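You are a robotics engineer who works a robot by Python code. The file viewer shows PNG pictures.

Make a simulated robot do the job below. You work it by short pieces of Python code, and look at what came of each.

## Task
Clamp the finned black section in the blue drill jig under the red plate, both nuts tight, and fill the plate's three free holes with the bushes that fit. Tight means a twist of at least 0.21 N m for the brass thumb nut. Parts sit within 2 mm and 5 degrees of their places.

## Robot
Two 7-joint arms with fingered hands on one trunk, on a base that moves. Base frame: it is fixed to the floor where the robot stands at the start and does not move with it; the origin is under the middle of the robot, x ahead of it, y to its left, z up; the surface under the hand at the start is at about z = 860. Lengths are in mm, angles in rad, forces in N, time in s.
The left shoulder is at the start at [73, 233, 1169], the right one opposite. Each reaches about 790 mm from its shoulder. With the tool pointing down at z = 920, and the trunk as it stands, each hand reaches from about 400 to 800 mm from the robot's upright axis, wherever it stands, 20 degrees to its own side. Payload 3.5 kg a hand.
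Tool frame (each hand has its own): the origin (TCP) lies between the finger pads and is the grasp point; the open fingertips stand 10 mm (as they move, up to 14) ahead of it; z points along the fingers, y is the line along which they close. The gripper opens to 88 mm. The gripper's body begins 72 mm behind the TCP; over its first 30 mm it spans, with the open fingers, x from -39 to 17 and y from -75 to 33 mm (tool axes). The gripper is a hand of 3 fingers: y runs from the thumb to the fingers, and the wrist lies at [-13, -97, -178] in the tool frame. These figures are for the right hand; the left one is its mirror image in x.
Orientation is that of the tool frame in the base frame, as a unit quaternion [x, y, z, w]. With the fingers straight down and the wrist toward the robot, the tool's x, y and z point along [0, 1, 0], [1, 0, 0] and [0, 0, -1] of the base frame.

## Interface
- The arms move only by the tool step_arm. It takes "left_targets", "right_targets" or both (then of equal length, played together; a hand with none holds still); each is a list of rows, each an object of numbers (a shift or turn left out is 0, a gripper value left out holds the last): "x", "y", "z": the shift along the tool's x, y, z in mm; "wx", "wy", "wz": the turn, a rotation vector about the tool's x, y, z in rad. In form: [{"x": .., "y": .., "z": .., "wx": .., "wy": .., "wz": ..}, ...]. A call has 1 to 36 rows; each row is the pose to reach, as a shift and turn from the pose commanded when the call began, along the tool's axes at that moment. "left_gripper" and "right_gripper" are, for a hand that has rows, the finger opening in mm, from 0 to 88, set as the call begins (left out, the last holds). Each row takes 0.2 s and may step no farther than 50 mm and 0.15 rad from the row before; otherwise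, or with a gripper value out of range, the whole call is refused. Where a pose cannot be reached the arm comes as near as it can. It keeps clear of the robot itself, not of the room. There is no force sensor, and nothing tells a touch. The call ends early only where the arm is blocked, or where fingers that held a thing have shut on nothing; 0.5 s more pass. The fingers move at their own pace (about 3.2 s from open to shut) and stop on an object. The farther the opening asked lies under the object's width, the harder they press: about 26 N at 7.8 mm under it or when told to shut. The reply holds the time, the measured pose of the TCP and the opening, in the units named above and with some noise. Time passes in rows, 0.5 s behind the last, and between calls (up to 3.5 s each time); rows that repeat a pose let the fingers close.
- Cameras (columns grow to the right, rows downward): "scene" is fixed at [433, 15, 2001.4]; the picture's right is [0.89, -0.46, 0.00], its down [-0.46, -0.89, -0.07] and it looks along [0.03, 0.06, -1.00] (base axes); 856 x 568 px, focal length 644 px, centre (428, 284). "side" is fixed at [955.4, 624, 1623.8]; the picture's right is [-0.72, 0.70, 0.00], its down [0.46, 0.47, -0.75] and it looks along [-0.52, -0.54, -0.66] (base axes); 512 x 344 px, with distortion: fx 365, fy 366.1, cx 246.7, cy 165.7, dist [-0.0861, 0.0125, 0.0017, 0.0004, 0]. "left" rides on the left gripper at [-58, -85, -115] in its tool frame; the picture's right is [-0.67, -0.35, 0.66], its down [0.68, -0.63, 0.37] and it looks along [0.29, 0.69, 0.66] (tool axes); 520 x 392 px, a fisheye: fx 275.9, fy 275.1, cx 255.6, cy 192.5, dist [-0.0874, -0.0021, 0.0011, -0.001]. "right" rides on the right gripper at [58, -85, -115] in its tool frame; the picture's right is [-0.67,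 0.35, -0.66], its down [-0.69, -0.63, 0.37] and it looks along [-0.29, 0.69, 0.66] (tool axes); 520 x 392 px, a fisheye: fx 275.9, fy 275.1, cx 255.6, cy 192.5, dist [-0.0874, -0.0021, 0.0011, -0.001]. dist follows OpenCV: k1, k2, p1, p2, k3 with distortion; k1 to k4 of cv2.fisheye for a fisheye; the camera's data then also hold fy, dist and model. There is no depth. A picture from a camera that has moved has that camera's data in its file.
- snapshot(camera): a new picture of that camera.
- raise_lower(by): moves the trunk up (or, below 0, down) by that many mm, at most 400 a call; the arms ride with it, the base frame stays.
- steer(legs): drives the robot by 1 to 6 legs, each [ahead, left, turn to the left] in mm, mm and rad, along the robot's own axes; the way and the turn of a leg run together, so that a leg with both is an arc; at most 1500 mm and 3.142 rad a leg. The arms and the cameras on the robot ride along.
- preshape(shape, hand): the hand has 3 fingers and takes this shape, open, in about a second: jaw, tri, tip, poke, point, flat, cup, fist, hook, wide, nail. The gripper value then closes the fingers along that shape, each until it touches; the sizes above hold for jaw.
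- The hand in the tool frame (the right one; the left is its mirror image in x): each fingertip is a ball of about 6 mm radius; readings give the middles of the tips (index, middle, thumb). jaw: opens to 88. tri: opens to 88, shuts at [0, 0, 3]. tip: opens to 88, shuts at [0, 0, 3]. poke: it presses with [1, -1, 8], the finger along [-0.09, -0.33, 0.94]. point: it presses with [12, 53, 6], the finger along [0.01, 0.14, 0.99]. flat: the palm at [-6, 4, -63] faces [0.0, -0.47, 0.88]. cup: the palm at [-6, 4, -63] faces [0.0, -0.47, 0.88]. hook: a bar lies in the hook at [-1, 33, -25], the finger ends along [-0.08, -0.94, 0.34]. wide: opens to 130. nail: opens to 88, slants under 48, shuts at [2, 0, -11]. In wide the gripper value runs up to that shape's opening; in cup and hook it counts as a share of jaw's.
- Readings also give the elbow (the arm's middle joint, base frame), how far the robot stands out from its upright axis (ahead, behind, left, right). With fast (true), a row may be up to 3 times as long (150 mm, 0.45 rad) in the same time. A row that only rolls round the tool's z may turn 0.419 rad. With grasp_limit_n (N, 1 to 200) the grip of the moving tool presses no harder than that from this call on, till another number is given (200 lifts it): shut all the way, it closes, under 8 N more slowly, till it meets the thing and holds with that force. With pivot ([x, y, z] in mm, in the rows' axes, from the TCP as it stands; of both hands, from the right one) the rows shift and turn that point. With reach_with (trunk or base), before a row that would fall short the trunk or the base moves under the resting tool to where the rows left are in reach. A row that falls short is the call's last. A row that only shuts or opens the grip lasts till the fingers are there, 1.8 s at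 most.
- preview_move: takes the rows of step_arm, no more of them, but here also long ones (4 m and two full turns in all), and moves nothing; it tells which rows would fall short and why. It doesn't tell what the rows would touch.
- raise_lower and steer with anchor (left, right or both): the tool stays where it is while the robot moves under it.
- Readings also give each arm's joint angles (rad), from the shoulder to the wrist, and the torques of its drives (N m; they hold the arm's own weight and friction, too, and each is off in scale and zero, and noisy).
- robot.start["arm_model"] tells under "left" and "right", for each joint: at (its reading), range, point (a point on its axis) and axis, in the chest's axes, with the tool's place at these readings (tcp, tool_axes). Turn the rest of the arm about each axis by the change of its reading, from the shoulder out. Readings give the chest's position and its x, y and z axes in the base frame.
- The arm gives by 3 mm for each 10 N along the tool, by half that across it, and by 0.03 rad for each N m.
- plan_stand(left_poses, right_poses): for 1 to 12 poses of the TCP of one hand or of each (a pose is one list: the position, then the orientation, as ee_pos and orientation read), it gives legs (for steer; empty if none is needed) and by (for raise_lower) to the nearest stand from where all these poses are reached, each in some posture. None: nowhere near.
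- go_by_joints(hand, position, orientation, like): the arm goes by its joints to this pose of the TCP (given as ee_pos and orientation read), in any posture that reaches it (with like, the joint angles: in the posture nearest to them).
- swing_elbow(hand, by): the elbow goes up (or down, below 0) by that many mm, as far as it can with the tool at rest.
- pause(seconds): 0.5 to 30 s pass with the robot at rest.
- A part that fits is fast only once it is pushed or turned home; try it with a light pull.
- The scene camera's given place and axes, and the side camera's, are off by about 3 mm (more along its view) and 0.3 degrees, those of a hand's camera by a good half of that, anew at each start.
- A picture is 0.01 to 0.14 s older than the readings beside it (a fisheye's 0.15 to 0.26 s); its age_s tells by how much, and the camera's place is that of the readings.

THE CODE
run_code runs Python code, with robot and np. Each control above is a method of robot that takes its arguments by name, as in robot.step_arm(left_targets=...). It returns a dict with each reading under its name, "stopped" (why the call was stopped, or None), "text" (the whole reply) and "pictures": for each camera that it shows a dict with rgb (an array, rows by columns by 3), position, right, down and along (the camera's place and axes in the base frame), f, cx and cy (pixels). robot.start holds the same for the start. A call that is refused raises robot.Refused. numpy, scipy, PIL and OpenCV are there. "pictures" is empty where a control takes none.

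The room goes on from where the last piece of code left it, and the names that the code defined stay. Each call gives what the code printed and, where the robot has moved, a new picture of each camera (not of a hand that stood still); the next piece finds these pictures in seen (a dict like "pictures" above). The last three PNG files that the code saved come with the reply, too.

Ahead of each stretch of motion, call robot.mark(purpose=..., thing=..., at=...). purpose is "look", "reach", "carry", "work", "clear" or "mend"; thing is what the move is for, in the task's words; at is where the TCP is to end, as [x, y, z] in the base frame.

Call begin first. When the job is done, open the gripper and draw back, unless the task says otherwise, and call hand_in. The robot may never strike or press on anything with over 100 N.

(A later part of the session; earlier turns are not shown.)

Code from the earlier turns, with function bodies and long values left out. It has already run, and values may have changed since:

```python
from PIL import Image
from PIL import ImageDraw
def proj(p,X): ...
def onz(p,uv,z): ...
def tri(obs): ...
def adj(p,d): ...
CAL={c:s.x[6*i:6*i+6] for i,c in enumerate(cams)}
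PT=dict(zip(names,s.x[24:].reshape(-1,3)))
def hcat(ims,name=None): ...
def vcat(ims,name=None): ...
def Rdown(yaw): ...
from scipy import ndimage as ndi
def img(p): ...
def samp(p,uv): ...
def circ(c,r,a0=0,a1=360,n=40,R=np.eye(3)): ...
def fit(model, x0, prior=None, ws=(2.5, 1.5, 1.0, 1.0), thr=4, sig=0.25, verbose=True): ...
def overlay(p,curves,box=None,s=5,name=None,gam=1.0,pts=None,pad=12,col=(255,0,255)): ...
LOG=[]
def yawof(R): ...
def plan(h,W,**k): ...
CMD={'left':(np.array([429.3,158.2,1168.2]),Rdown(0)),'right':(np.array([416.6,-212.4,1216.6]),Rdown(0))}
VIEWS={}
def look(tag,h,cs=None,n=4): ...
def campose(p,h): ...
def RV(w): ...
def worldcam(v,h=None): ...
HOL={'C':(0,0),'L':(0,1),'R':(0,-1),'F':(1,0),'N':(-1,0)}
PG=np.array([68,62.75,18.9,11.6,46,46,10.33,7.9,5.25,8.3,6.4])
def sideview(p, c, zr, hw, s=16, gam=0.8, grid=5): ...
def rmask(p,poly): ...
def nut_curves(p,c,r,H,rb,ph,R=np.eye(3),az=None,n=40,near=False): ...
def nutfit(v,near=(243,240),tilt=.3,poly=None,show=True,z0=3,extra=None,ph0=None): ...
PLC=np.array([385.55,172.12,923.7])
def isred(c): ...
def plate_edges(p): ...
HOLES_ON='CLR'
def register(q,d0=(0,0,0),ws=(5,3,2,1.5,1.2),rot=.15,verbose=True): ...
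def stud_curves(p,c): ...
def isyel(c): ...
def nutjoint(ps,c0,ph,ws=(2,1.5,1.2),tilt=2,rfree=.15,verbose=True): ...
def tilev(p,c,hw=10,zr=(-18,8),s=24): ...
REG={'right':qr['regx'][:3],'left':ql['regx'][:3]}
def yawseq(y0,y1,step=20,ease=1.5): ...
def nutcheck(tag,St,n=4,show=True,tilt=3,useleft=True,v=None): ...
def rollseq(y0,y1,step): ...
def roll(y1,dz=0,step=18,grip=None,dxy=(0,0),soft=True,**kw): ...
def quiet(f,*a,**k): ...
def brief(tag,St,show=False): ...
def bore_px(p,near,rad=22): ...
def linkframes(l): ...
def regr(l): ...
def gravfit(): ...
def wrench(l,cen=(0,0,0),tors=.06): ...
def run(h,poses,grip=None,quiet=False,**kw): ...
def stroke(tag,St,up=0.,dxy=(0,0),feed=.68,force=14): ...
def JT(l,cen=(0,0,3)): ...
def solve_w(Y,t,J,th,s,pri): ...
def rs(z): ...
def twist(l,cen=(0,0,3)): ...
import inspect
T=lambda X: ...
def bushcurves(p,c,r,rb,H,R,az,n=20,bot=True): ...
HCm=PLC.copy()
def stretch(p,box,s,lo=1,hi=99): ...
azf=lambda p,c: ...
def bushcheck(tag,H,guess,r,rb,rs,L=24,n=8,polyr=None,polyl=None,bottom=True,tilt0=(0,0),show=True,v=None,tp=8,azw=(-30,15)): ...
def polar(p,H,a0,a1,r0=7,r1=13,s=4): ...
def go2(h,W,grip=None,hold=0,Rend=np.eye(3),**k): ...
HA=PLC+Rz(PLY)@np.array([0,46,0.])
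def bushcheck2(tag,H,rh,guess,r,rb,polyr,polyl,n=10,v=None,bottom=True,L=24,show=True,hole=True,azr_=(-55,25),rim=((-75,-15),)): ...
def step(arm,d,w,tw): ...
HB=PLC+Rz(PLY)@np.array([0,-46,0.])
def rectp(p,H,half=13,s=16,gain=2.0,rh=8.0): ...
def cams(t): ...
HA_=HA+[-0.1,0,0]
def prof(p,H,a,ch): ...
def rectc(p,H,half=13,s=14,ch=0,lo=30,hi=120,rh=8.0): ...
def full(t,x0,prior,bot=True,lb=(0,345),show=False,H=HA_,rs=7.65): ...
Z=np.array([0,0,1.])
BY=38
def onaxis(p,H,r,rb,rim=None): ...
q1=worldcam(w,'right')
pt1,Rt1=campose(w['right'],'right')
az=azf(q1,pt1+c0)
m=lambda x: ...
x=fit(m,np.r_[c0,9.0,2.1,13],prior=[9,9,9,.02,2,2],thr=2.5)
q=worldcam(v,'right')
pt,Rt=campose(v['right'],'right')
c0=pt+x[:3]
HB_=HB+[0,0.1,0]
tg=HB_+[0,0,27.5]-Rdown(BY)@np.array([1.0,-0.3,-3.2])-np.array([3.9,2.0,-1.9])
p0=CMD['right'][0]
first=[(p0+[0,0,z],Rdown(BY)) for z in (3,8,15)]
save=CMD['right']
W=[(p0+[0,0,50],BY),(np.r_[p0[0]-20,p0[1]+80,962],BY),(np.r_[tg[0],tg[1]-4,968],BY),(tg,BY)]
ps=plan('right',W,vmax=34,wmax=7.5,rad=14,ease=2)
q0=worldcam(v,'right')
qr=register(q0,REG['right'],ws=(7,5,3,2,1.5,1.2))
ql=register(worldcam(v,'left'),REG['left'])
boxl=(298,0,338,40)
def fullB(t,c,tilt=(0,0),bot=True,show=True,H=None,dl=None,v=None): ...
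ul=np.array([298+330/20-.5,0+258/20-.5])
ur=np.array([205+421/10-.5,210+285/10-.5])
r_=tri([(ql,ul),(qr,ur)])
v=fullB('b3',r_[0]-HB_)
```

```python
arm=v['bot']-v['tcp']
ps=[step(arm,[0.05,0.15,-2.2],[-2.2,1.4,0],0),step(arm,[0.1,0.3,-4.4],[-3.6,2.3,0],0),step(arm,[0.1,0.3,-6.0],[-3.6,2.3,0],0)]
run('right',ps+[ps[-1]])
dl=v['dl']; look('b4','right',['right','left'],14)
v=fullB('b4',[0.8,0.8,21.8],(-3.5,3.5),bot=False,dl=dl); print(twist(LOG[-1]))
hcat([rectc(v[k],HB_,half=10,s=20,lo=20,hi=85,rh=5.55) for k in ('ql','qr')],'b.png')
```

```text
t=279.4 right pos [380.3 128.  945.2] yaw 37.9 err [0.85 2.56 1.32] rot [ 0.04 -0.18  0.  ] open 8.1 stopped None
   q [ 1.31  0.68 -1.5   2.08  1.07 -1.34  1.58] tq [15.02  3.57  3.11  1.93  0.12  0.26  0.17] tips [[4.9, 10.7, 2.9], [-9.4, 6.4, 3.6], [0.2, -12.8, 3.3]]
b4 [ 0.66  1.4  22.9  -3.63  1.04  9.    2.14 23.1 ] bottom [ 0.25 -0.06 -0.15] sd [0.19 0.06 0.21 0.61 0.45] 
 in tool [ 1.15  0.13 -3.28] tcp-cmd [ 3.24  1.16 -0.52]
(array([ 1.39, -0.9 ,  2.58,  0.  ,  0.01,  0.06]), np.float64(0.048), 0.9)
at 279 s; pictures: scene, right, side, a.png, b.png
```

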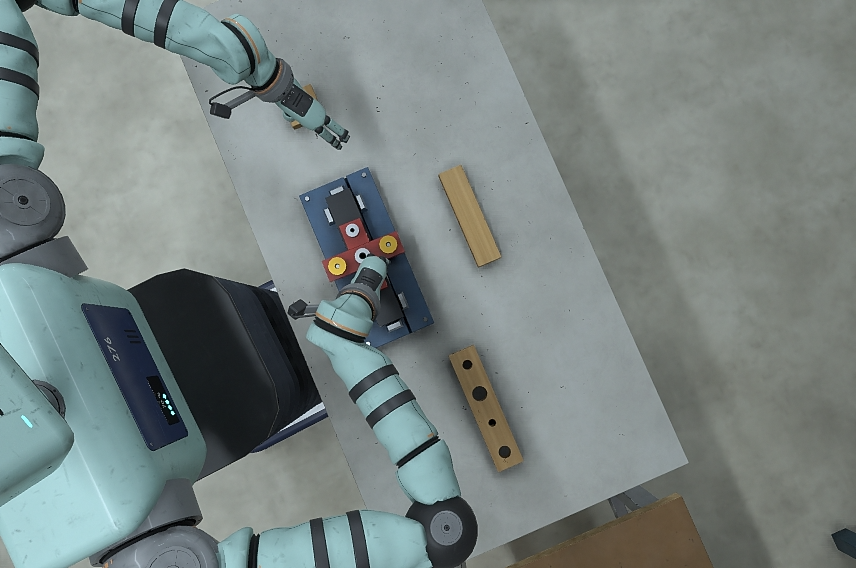

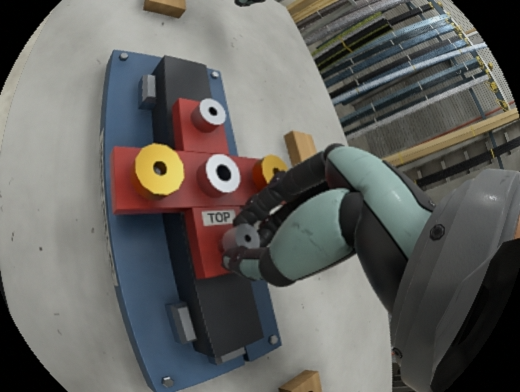

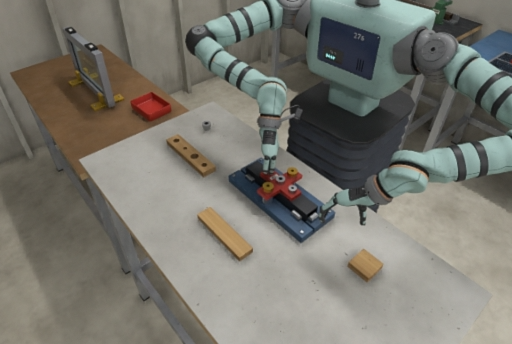

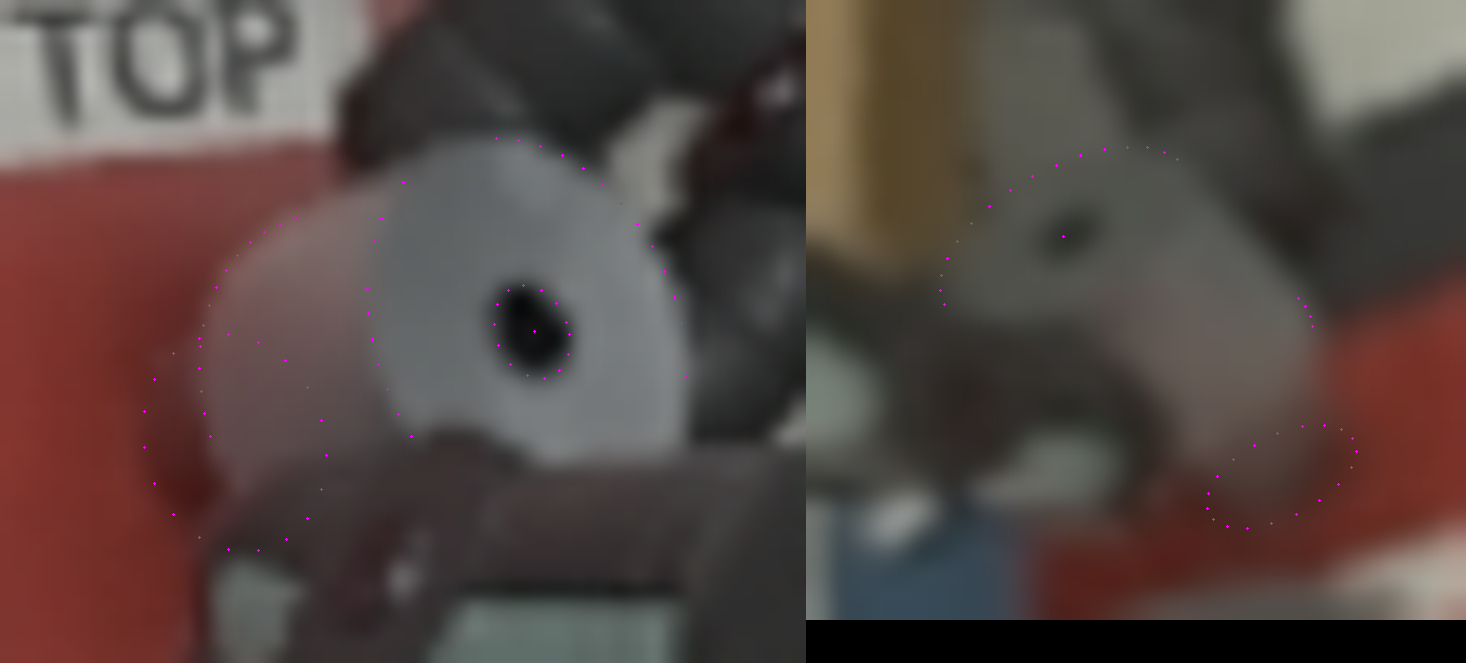

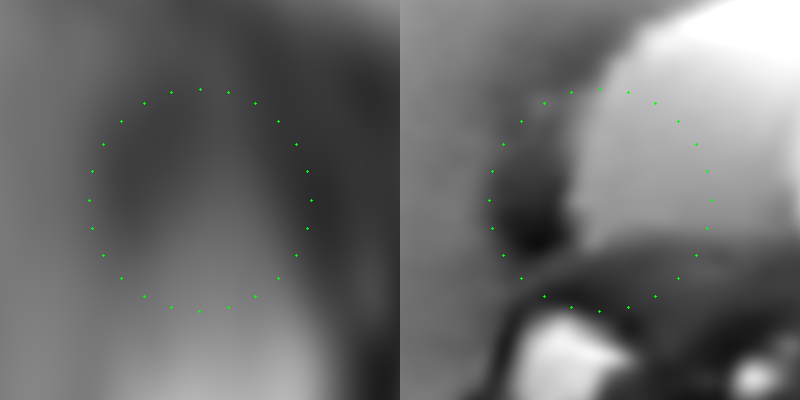

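```python
for t in ('b3','b4'):
    w=VIEWS[t]
    for k in ('qr','ql'):
        print(t,k,'A',onaxis(w[k],HA_,10.8,3.4)[:3],'C',onaxis(w[k],HCm,13,5.6)[:3],w[k].get('regx'))
def cen(p,u,r=3):
    a=img(p).mean(-1); i,j=int(round(u[1])),int(round(u[0])); s=a[i-r:i+r+1,j-r:j+r+1]; wt=np.clip(np.median(s)-1-s,0,None); yy,xx=np.mgrid[-r:r+1,-r:r+1]; wt*=np.hypot(xx,yy)<=r; return np.array([j+(wt*xx).sum()/wt.sum(),i+(wt*yy).sum()/wt.sum()])
for t in ('b3','b4'):
    w=VIEWS[t]; ul=cen(w['ql'],proj(w['ql'],w['top']),2); ur=proj(w['qr'],w['top']); r_=tri([(w['ql'],ul),(w['qr'],ur)]); print(t,ul,ur,r_[0]-HB_,r_[1])
vcat([hcat([rectp(VIEWS[t][k],HB_,half=11,s=18,rh=5.55) for t in ('b3','b4')],None) for k in ('ql','qr')],'a.png')
hcat([stretch(VIEWS[t]['qr'],(208,215,268,265),13,1,95) for t in ('b3','b4')],'b.png')
ws_=[]
for i in range(6):
    r=robot.snapshot(camera='side'); ws_.append([k for k in r.keys()])
print(ws_[0])
```

```text
b3 qr A [13.13  0.35  3.45] C [12.98  0.61  5.63] [ 2.76 -0.75 -2.08 -0.19  0.05  0.08]
b3 ql A [13.59 -0.23  3.5 ] C [13.36  0.17  5.38] [ 2.06 -1.81  0.92  0.77  0.3   0.18]
b4 qr A [13.26  0.3   3.52] C [13.12  0.57  5.61] [ 1.79 -0.75 -2.91 -0.05  0.02  0.1 ]
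b4 ql A [13.71 -0.18  3.43] C [13.45  0.18  5.46] [ 0.7  -1.4   1.27  0.82  0.18  0.34]
b3 [313.38  12.59] [246.99 238.05] [ 0.18 -0.99 27.71] [array([-0., -0.]), array([-0.,  0.])]
b4 [315.58  16.28] [247.45 238.03] [ 0.59  1.41 22.88] [array([-0.1, -0. ]), array([-0.1,  0. ])]
['stopped', 'text', 'taken', 'pictures']
at 279 s; pictures: a.png, b.png
```

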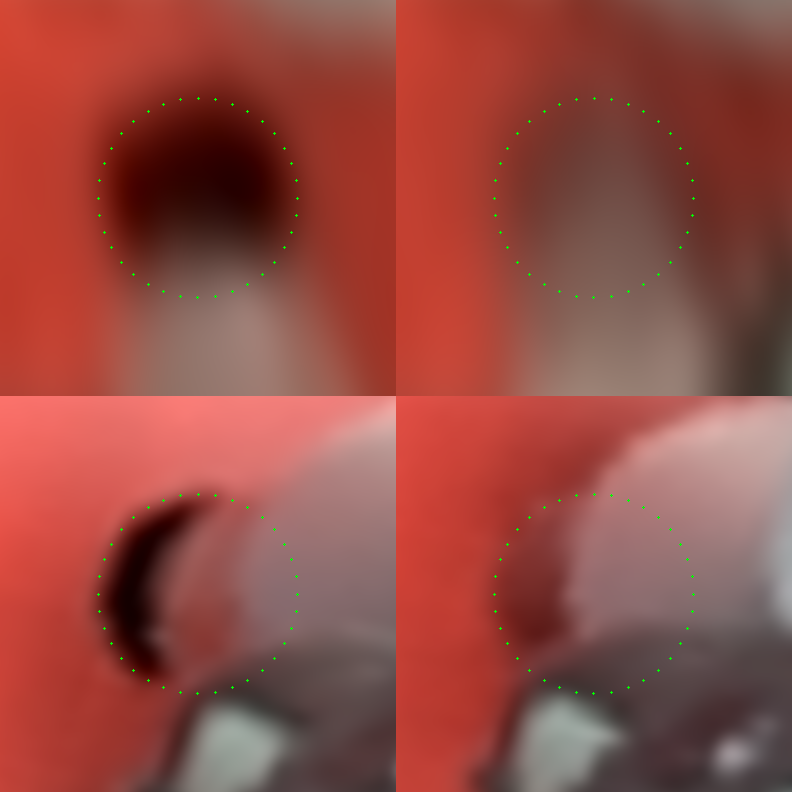

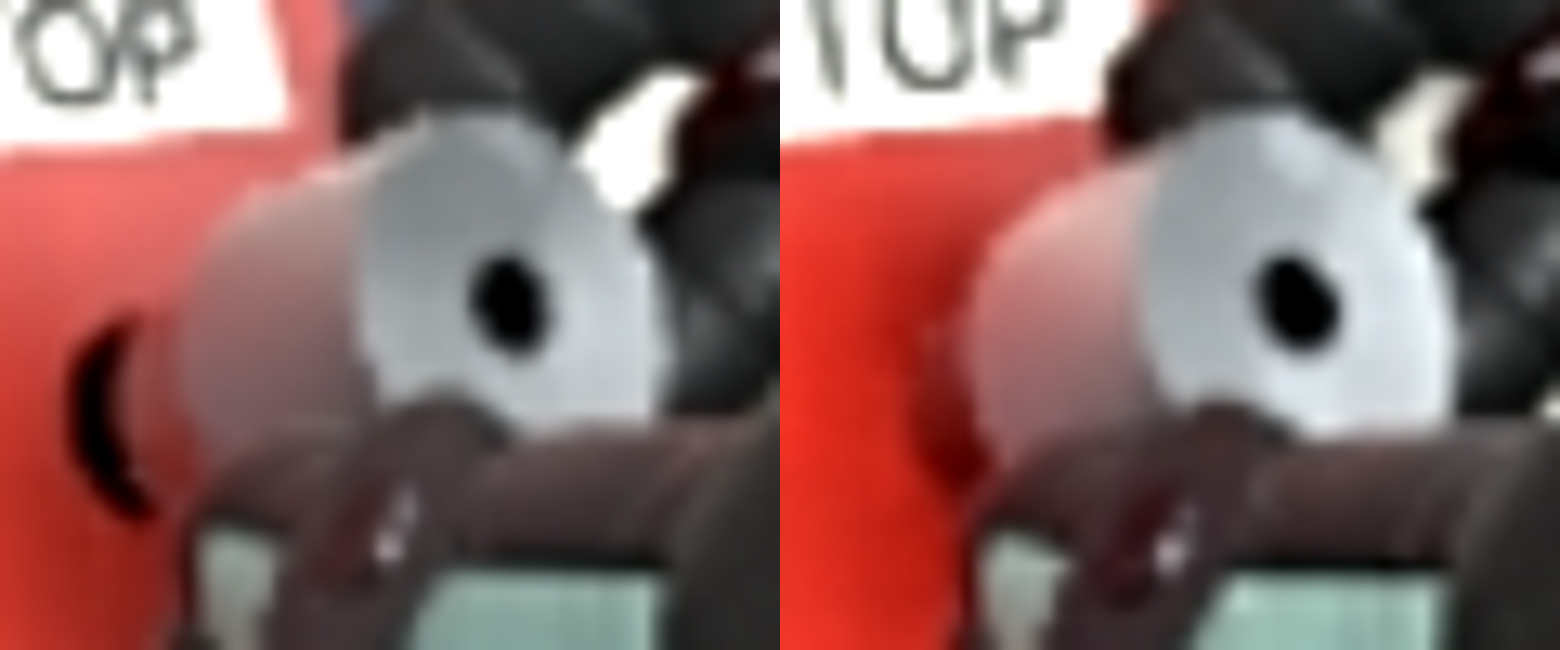

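```python
arm=v['bot']-v['tcp']
ps=[step(arm,[0.2,-0.5,1.2],[0.2,0,0],0),step(arm,[0.45,-1.1,0.7],[0.5,-0.3,0],0),step(arm,[0.45,-1.1,-0.9],[0.8,-0.5,0],0)]
run('right',ps+[ps[-1]])
look('b5','right',['right','left'],14)
v=fullB('b5',[0.7,0.2,21.8],(-2.5,1),bot=False,dl=dl); print(twist(LOG[-1]))
vcat([hcat([rectc(v[k],HB_,half=10,s=20,lo=20,hi=85,rh=5.55) for k in ('ql','qr')],None),hcat([rectp(v[k],HB_,half=10,s=20,rh=5.55) for k in ('ql','qr')],None)],'b.png')
```

```text
t=280.3 right pos [379.  126.8 944.2] yaw 38.1 err [-0.73  2.74  1.21] rot [ 0.02 -0.18  0.16] open 8.7 stopped None
   q [ 1.29  0.69 -1.5   2.09  1.04 -1.32  1.58] tq [12.11  5.22  1.18  1.2   0.66 -0.26 -0.03] tips [[6.6, 11.1, 3.2], [-9.4, 6.4, 3.6], [0.2, -12.8, 3.3]]
b5 [ 1.44  0.22 22.45 -0.7   2.79  9.19  2.19 23.1 ] bottom [ 0.32 -0.06 -0.62] sd [0.17 0.07 0.17 0.57 0.48] 
 in tool [ 1.02  0.51 -3.17] tcp-cmd [3.38 1.26 0.05]
(array([-0.94, -2.63,  7.96,  0.01,  0.02, -0.05]), np.float64(0.047), 2.5)
at 280 s; pictures: scene, side, a.png, b.png
```

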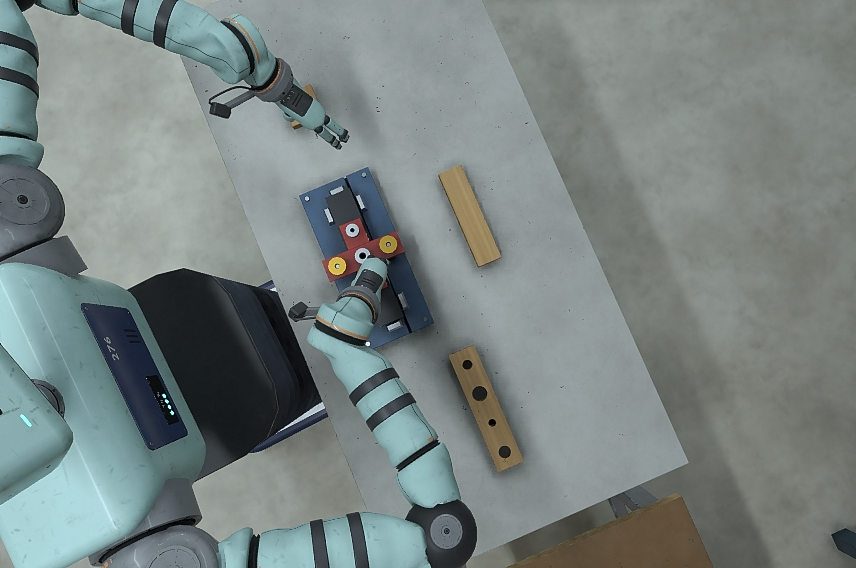

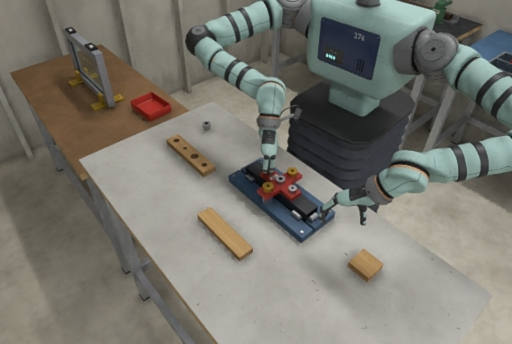

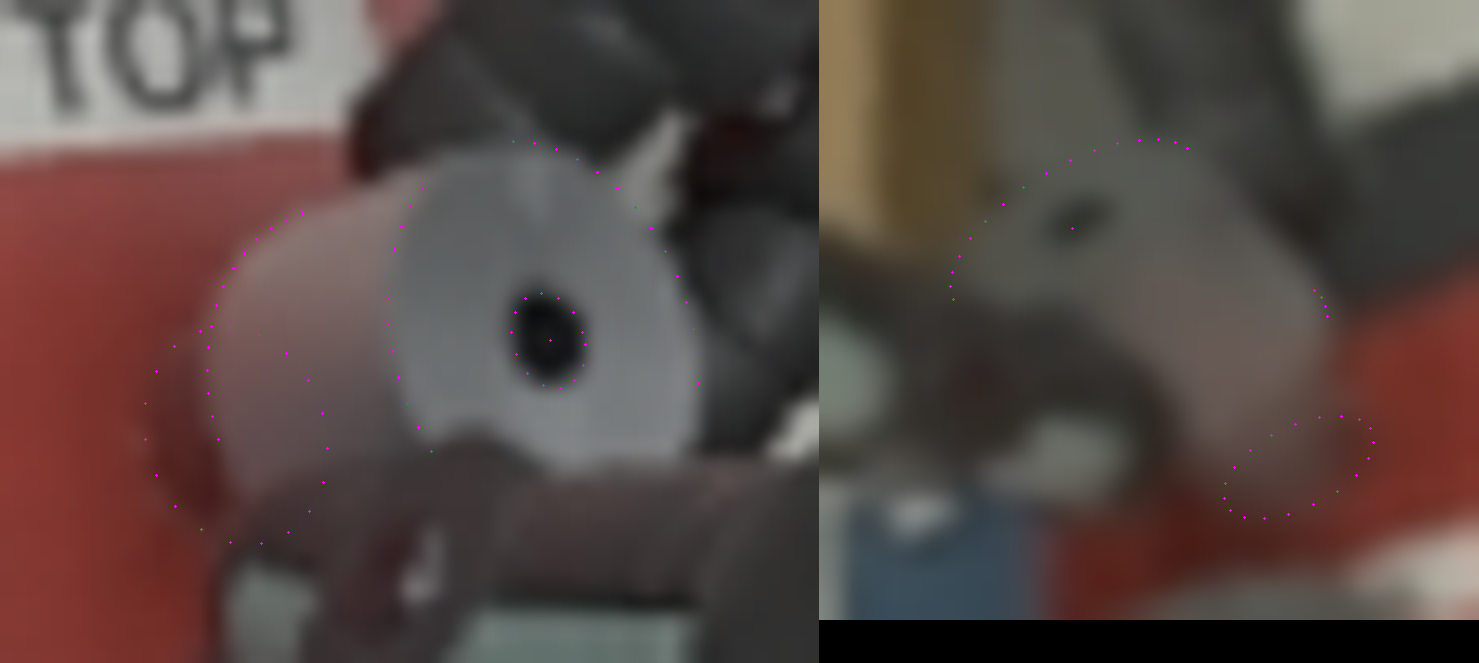

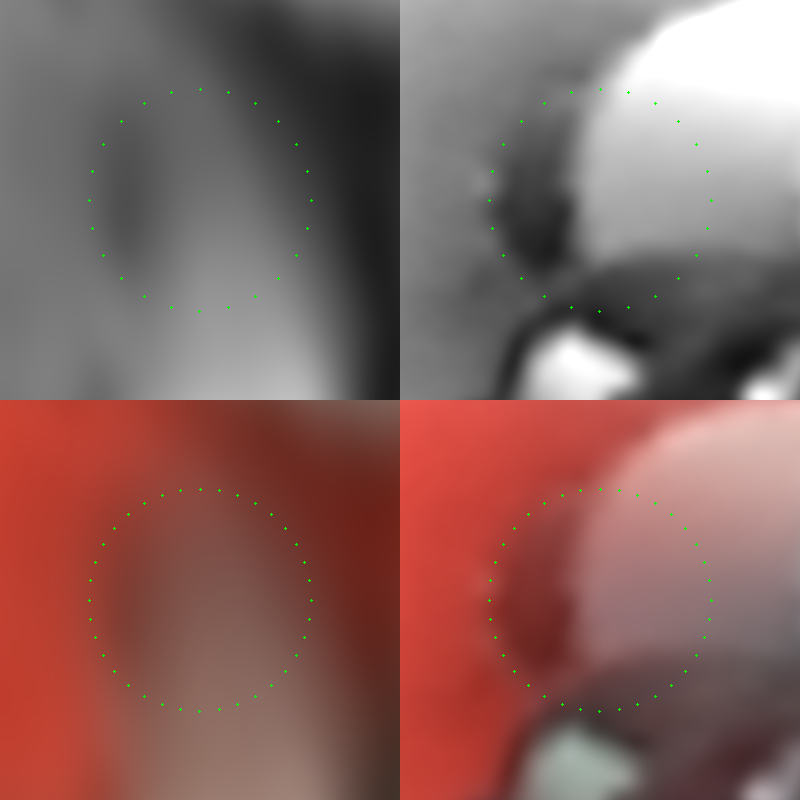

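```python
arm=v['top']-v['tcp']
ps=[step(arm,[0.4,-0.5,1.5],[0.4,-1.5,0],0),step(arm,[0.2,-0.6,1.7],[1.0,-3.5,0],0),step(arm,[-0.8,-0.4,1.3],[1.3,-4.0,0],0),step(arm,[-1.0,-0.3,-0.4],[1.3,-4.0,0],0)]
run('right',ps+[ps[-1]])
look('b6','right',['right','left'],14)
v=fullB('b6',[0.2,0,21.3],(0,0),bot=False,dl=dl); print(twist(LOG[-1]))
vcat([hcat([rectc(v[k],HB_,half=10,s=20,lo=20,hi=85,rh=5.55) for k in ('ql','qr')],None),hcat([rectp(v[k],HB_,half=10,s=20,rh=5.55) for k in ('ql','qr')],None)],'b.png')
```

```text
t=281.6 right pos [379.1 127.  943.5] yaw 38.1 err [0.15 3.17 0.92] rot [0.19 0.04 0.13] open 8.2 stopped None
   q [ 1.26  0.7  -1.5   2.13  0.93 -1.35  1.62] tq [11.94  4.22  1.42  2.2   0.61  0.11  0.1 ] tips [[6.6, 11.1, 3.2], [-9.2, 4.5, 3.1], [0.0, -13.9, 1.8]]
b6 [-0.23  0.4  23.01 -1.75 -0.93  9.14  2.16 23.1 ] bottom [ 0.15 -0.3  -0.08] sd [0.24 0.06 0.22 0.66 0.52] 
 in tool [ 2.08  0.49 -4.15] tcp-cmd [3.43 0.92 0.07]
(array([ 0.73, -2.41,  6.16, -0.01,  0.  ,  0.02]), np.float64(0.047), 2.2)
at 282 s; pictures: scene, right, side, a.png, b.png
```

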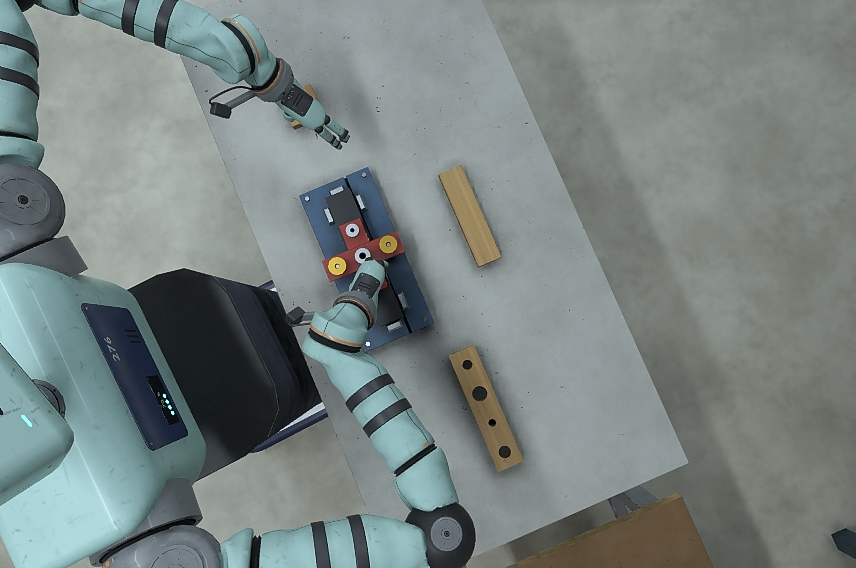

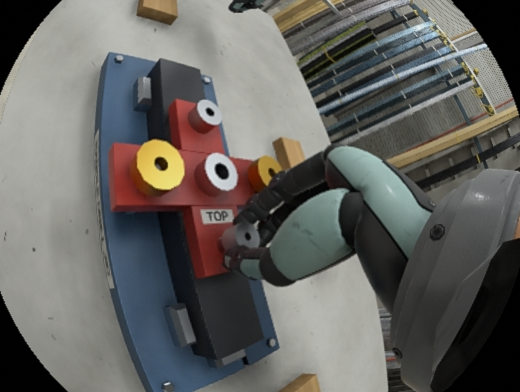

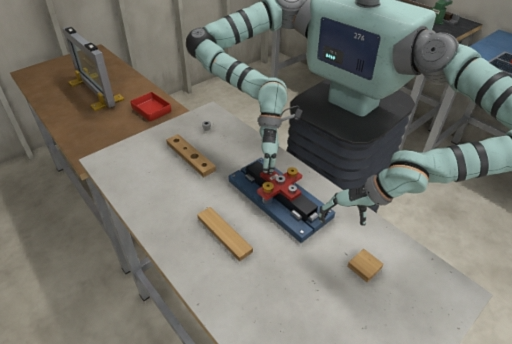

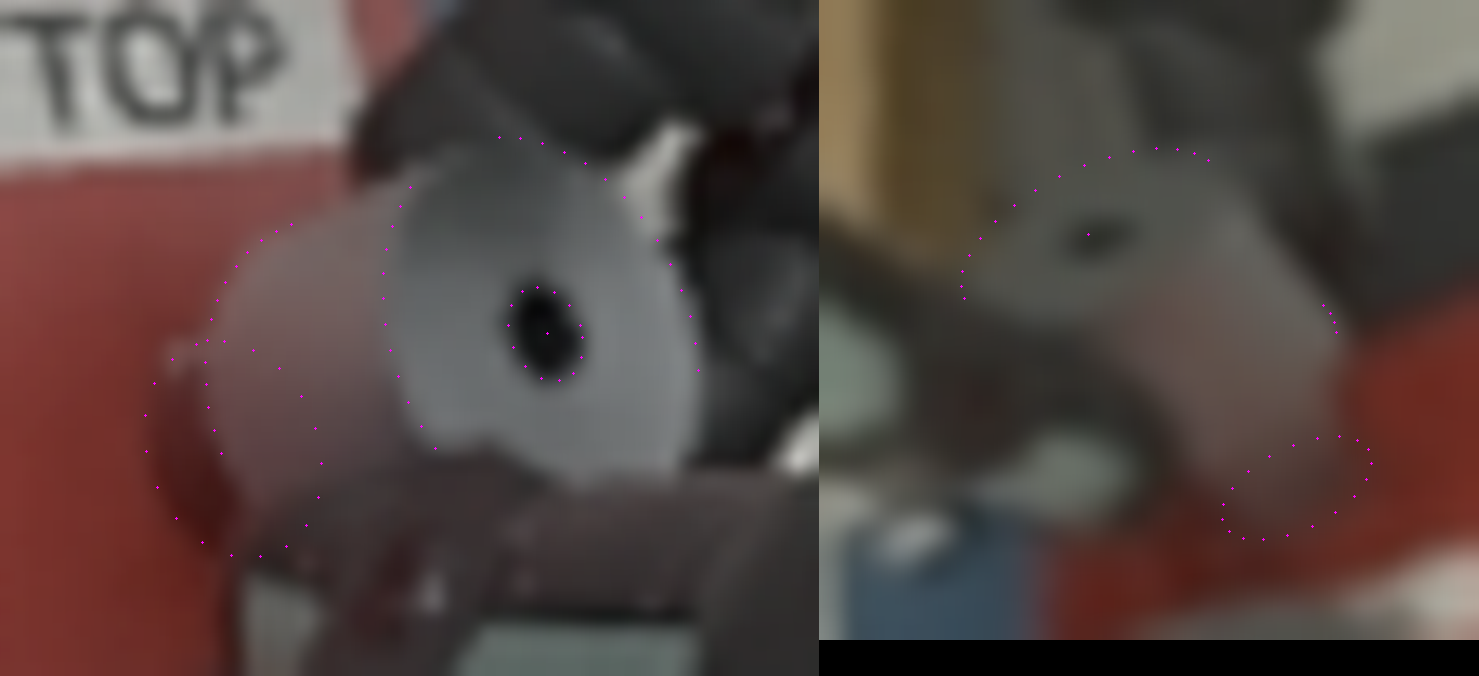

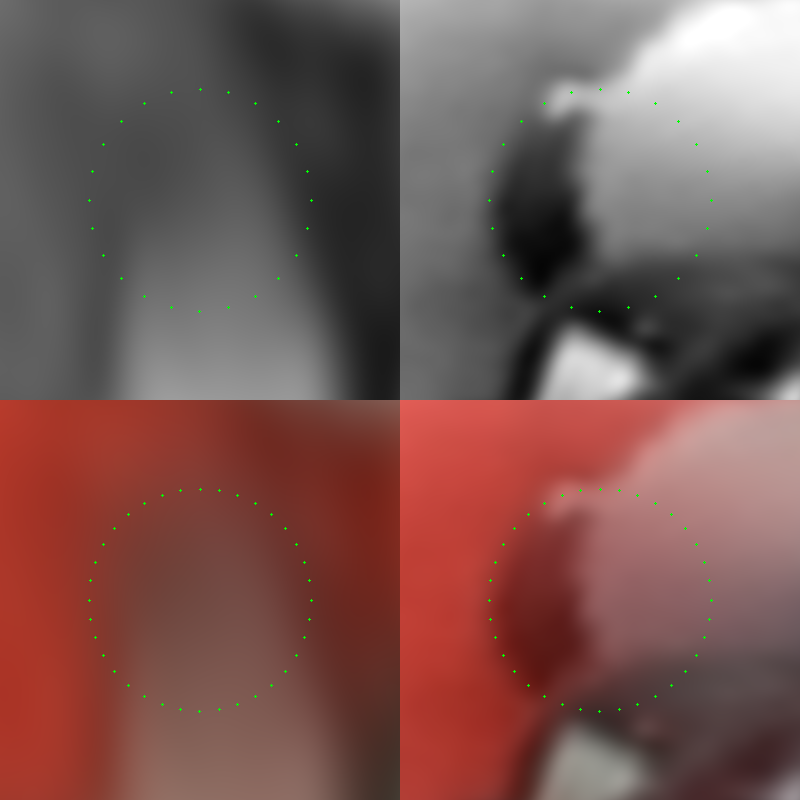

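```python
sc=adj(look('sc','right',['scene'],12)['scene'],CAL['scene'])
for u in ((467.3,364.5),(479.5,393.5),(492.3,422.5),(504.7,451.8)):
    c=onz(sc,np.array(u),877.7); x=fit(lambda y:[(sc,circ(np.r_[y[:2],877.7],y[2],0,355,40))],np.r_[c[:2],{467.3:8.5,479.5:13,492.3:6,504.7:10.5}[u[0]]],ws=(2,1.5,1,.8),verbose=False); print(x)
w=VIEWS['b1b']; q1=worldcam(w,'right'); pt1,Rt1=campose(w['right'],'right'); zr=pt1[2]+3.75-13
for u,r0 in (((199.5,101.5),8.5),((212.5,166),13),((257.5,326),10.5)):
    c=onz(q1,np.array(u),zr); x=fit(lambda y:[(q1,circ(np.r_[y[:2],zr],y[2],0,355,40))],np.r_[c[:2],r0],ws=(3,2,1.5,1,.8),verbose=False); print(x)
for l in LOG[-5:]:
    w_=twist(l)[0]; print(l['time'],Rdown(38)@w_[:3],w_[3:])
for t in ('b4','b5','b6'):
    o=[]
    for a in (105,120,135,150,165,180,195,210,225,240):
        r=np.arange(3.5,8,.05); tt=np.radians(a); X=HB_+np.stack([r*np.cos(tt),r*np.sin(tt),0*r],-1); p=VIEWS[t]['qr']; s=samp(p,proj(p,X)); g=np.gradient(ndi.gaussian_filter1d(s[:,0],4)); o.append(r[g.argmax()])
    print(t,np.array(o))
for t in ('b3',):
    o=[]
    for a in (105,120,135,150,165,180,195,210,225,240):
        r=np.arange(3.5,8,.05); tt=np.radians(a); X=HB_+np.stack([r*np.cos(tt),r*np.sin(tt),0*r],-1); p=VIEWS[t]['qr']; s=samp(p,proj(p,X)); g=np.gradient(ndi.gaussian_filter1d(s[:,0],4)); o.append(r[g.argmax()])
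    print(t,np.array(o))
```

```text
[459.57 -72.91   8.38]
[ 455.67 -126.9    12.97]
[ 451.92 -181.09    6.34]
[ 448.14 -234.95   10.48]
[456.78 -73.37   8.5 ]
[ 452.66 -127.03   13.02]
[ 444.62 -234.22   10.58]
274.5 [ 1.11  1.16 -5.24] [0.   0.01 0.02]
278.4 [ 0.44  0.79 -0.61] [-0.   -0.   -0.05]
279.4 [-1.57  0.54 -2.58] [0.   0.01 0.06]
280.3 [-1.5  -2.36 -7.96] [ 0.01  0.02 -0.05]
281.6 [-2.34 -0.91 -6.16] [-0.01  0.    0.02]
b4 [7.5  5.1  6.15 5.85 5.65 5.8  5.6  5.35 6.25 6.6 ]
b5 [6.95 4.8  5.65 5.3  5.2  5.3  5.45 5.35 5.2  3.9 ]
b6 [4.8  4.6  5.6  5.2  5.15 5.4  5.55 5.65 5.7  5.8 ]
b3 [5.3  5.15 5.25 5.15 5.1  5.3  5.25 5.45 5.65 5.45]
at 282 s; pictures: none, as the robot has not moved
```

```python
print([(k,[c for c in ('scene','side','left','right') if c in w]) for k,w in VIEWS.items() if 'scene' in w])
w=VIEWS['c1']; s1=adj(w['scene'],CAL['scene']) if 'scene' in w else None
if s1 is not None:
    for H,r0 in ((HA,8),(HCm,10.2),(HB,5.9)):
        print('scene',fit(lambda y:[(s1,circ(H+np.r_[y[:2],0],y[2],0,355,40))],[0,0,r0],ws=(2,1.5,1,.8),verbose=False))
ims=[rectp(s1,HB,half=12,s=16,gain=1.3,rh=6),rectp(sc,np.array([451.9,-181.1,877.7]),half=12,s=16,gain=1.3,rh=6),rectp(VIEWS['c9']['qr'],HB_,half=12,s=16,gain=1.3,rh=6),rectp(VIEWS['c9']['qr'],HA_,half=12,s=16,gain=1.3,rh=8)]
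hcat(ims,'a.png')
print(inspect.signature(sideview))
def sv(p,c,half=16,s=22):
    d=p['position']-c; d/=np.linalg.norm(d); e1=np.cross(Z,d); e1/=np.linalg.norm(e1); e2=np.cross(d,e1)
    g=np.arange(-half,half,1/s); X=c+g[None,:,None]*e1-g[:,None,None]*e2
    a=samp(p,proj(p,X.reshape(-1,3))).reshape(len(g),len(g),3); im=Image.fromarray(np.clip(a*1.8,0,255).astype(np.uint8)); dr=ImageDraw.Draw(im)
    for xx in (-9,-6,-5,5,6,9):
        for yy in range(0,2*half*s,14): dr.point(((half+xx)*s,yy),fill=(0,255,0))
    return im
hcat([sv(VIEWS['b3']['ql'],VIEWS['b3']['bot']+[0,0,6]),sv(VIEWS['b6']['ql'],HB_+[0,0,8])],'b.png')
```

```text
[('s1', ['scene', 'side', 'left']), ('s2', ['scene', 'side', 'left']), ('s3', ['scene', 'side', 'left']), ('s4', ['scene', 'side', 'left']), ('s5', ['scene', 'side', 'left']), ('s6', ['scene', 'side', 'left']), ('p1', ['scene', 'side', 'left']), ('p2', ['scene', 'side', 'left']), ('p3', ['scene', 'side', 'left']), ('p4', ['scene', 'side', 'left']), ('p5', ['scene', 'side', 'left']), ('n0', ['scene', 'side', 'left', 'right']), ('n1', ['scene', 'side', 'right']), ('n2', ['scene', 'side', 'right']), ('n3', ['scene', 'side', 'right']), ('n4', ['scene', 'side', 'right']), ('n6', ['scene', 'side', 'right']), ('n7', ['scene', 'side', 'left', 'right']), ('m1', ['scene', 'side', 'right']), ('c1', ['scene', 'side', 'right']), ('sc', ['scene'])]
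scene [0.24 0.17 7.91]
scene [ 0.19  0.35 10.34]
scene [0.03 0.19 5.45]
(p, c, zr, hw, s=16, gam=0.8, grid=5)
at 282 s; pictures: a.png, b.png
```

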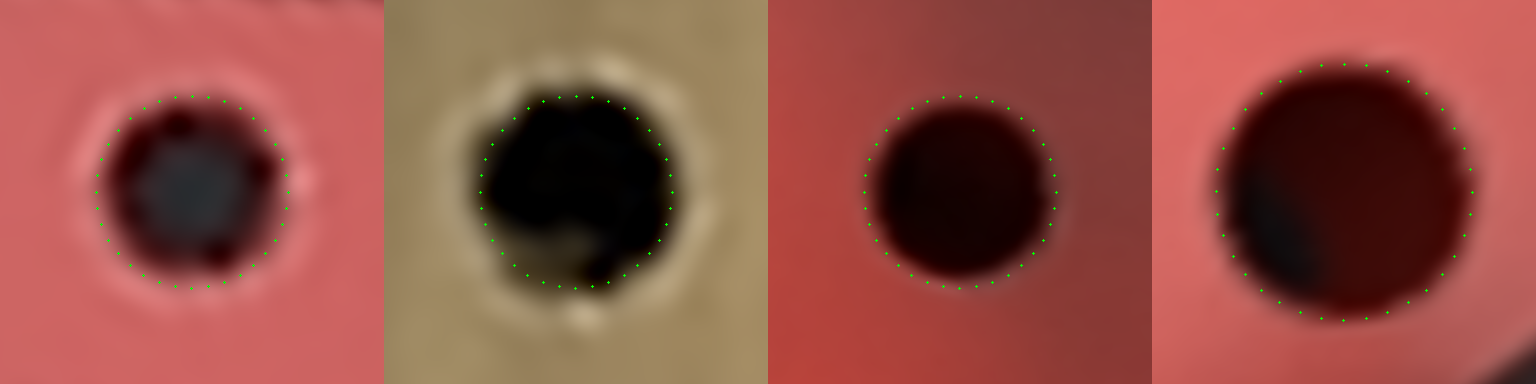

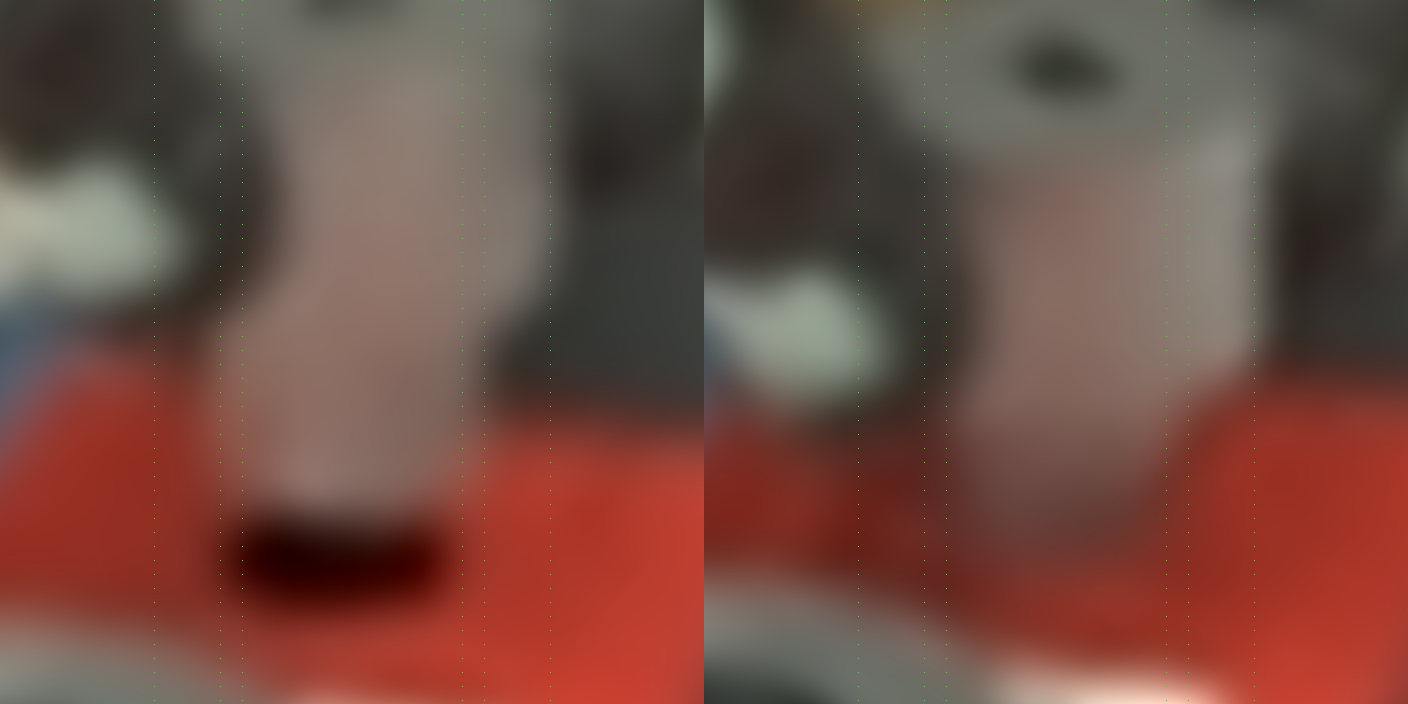

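```python
s0=adj(VIEWS['s1']['scene'],CAL['scene']); s5=adj(VIEWS['n0']['scene'],CAL['scene'])
print({k:np.round(p,1) for k,p in PT.items()})
Image.fromarray(robot.start['pictures']['scene']['rgb']).resize((1712,1136),Image.LANCZOS).save('a.png')
hcat([rectp(s5,PLC,half=75,s=6,gain=1.2,rh=10.35)],'b.png')
```

```text
{'screwFR': array([430.7,  30.8, 884.5]), 'screwNR': array([322.4,  38. , 884.9]), 'screwFL': array([450.2, 305.7, 887.6]), 'screwNL': array([342. , 314.1, 885.2]), 'jigFR': array([441.1,  18.3, 879.2]), 'jigNR': array([310.8,  26.9, 881.3]), 'jigFL': array([463.1, 316.2, 881.5]), 'jigNL': array([331.1, 326.1, 879.6]), 'secFR': array([589.9,  37.7, 904.9]), 'secNR': array([544.4,  40.2, 905.6]), 'secFL': array([606.9, 277.1, 904.5]), 'secNL': array([562.9, 279.4, 904.3]), 'bushA': array([459.4, -72.9, 891.1]), 'bushB': array([ 452.1, -180.8,  890.6]), 'bushC': array([338. , -34.6, 882.5]), 'bushD': array([ 316.1, -235.6,  882.4]), 'nut1': array([658.5, -76.6, 874.8]), 'nut2': array([ 579. , -310. ,  873.9]), 'rackH1': array([ 455.6, -126.7,  877.9]), 'rackH2': array([ 448.2, -234.6,  877.5]), 'postF': array([432.2, 168.8, 912.8]), 'postN': array([340.3, 176.1, 907.6]), 'plC': array([407.7, 472.1, 890.3]), 'plF': array([453.7, 468.5, 889.8]), 'plN': array([362. , 475. , 891.4]), 'plL': array([411.1, 517.5, 890.6]), 'plR': array([404.3, 425.8, 890.3])}
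at 282 s; pictures: a.png, b.png
```

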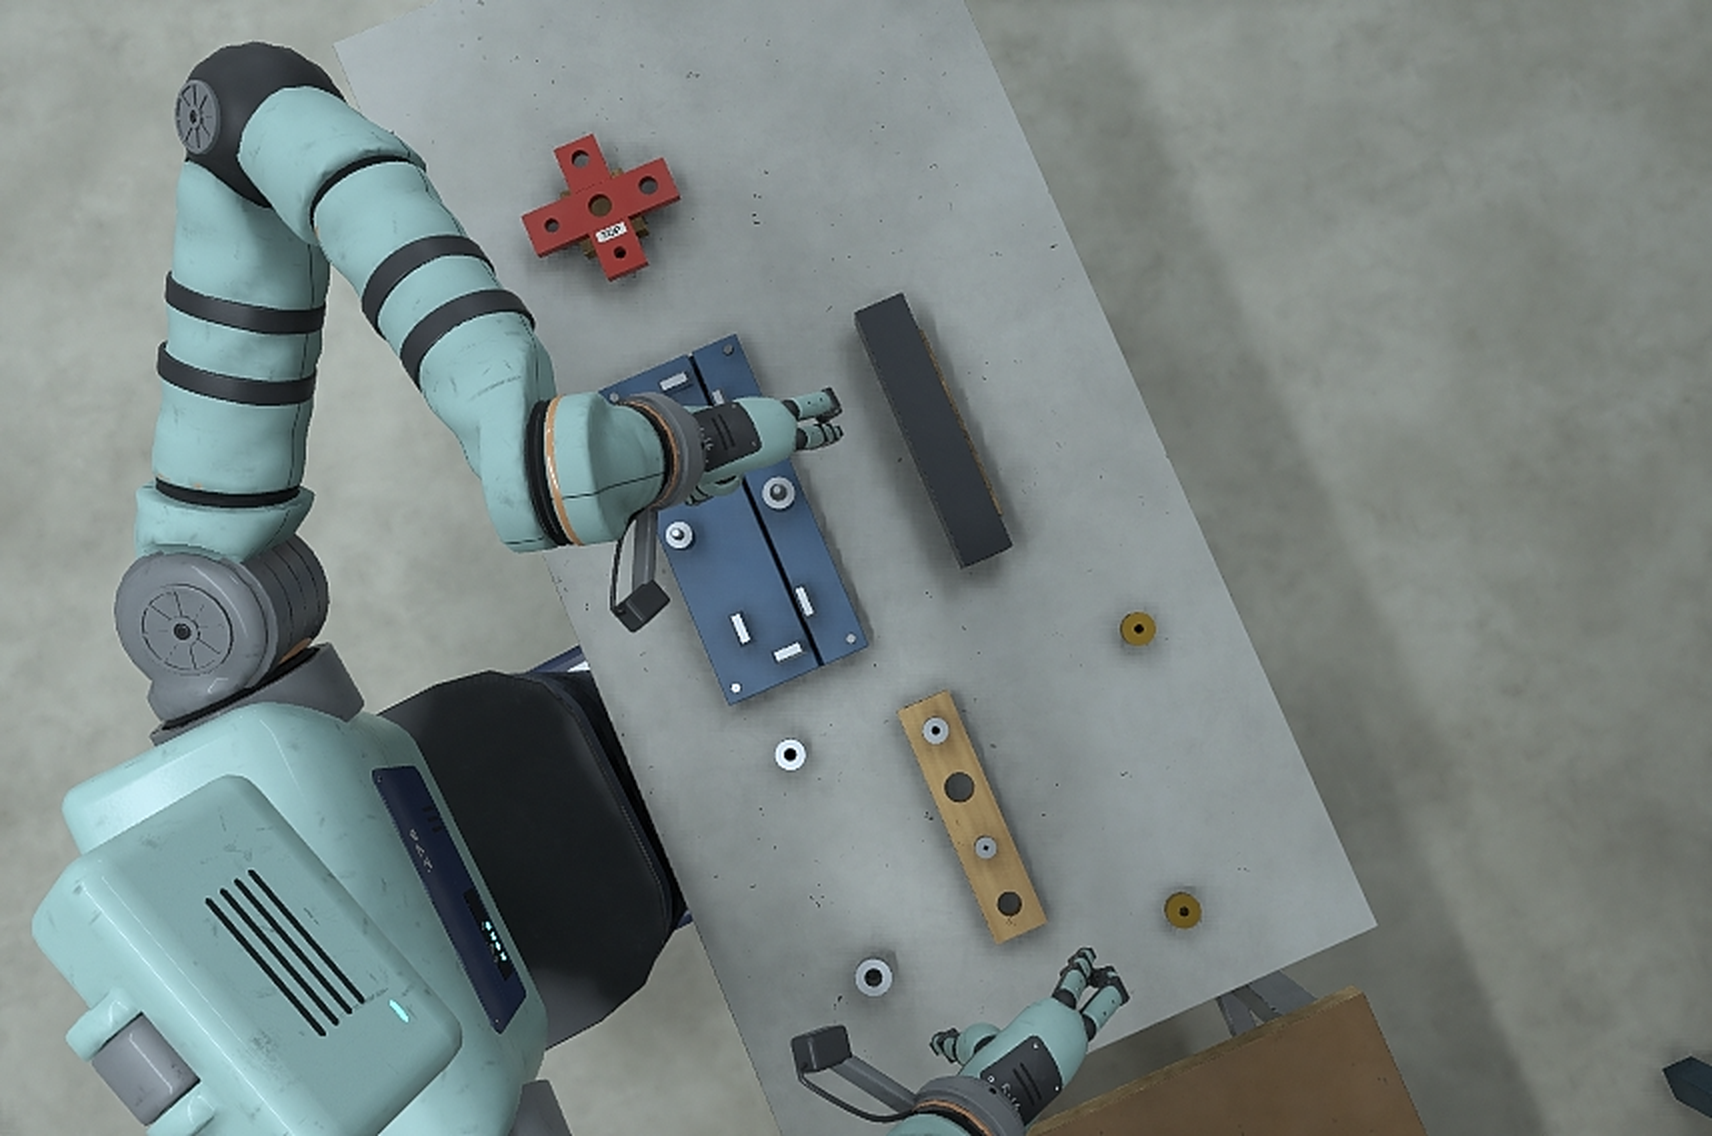

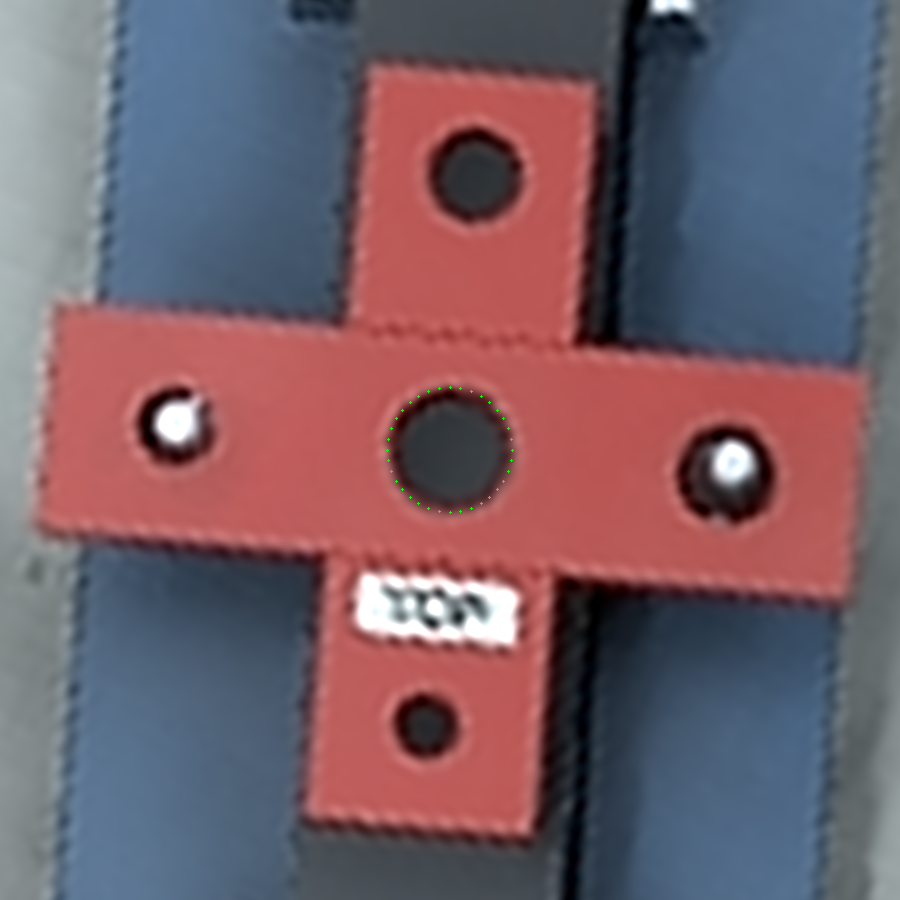

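```python
print(PG,HOL,HOLES_ON)
for k,r0 in (('plC',10.3),('plF',8.3),('plN',6.3),('plL',7.9),('plR',5.4)):
    o=[]
    for t in ('s1','s3','s6'):
        s_=adj(VIEWS[t]['scene'],CAL['scene']); H=PT[k]
        o.append(fit(lambda y:[(s_,circ(H+np.r_[y[:2],0],y[2],0,355,40))],[0,0,r0],prior=[3,3,3],ws=(2,1.5,1,.8),verbose=False)[2])
    print(k,np.array(o)*2)
vcat([hcat([Image.fromarray(VIEWS[t]['left']['rgb']) for t in r],None) for r in (('s4','s5','s6'),('p1','p2','p3'),('p4','p5','n0'))],'a.png')
for t in ('p1','p2','p3','p4','p5'): w=VIEWS[t]; print(t,w['S']['time'],w['cmd'][0],yawof(w['cmd'][1]),w['cmd'][1][:,2],w['S']['left_opening'],w['S']['left_fingertips'],w['S']['robot x, y, heading'])
```

```text
[68.   62.75 18.9  11.8  46.   46.   10.33  7.9   5.25  8.3   6.4 ] {'C': (0, 0), 'L': (0, 1), 'R': (0, -1), 'F': (1, 0), 'N': (-1, 0)} CLR
plC [20.53 20.53 20.57]
plF [16.62 16.63 16.62]
plN [12.84  8.55 12.37]
plL [15.66 15.68 15.65]
plR [10.8  10.8  10.33]
p1 27.2 [406.55 469.83 931.  ] -51.08 [ 0.  0. -1.] 80.2 [[-5.1, 44.3, 3.4], [9.3, 46.3, 2.8], [0.0, -46.8, 2.5]] [2.3, -1.0, 0.002]
p2 29.9 [408.35 469.33 889.3 ] -51.08 [ 0.  0. -1.] 57.8 [[-2.7, 36.1, 5.8], [7.3, 35.6, 3.2], [-0.2, -32.4, 2.1]] [2.3, -1.0, 0.002]
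p3 34.6 [385.5 171.9 956. ] -51.78 [ 0.  0. -1.] 55.2 [[-4.3, 38.0, 4.4], [8.7, 37.8, 3.7], [-0.2, -32.4, 2.1]] [2.3, -1.0, 0.002]
p4 36.7 [384.35 172.02 920.42] -51.22539157917334 [-0.03 -0.03 -1.  ] 55.2 [[-4.3, 38.0, 4.4], [8.7, 37.8, 3.7], [-0.2, -32.4, 2.1]] [2.3, -1.0, 0.002]
p5 38.6 [383.47 172.28 920.02] -51.22539157917334 [-0.03 -0.03 -1.  ] 79.5 [[-4.7, 50.1, 1.4], [8.6, 45.0, 4.3], [0.4, -47.7, 1.6]] [2.3, -1.0, 0.002]
at 282 s; pictures: a.png
```

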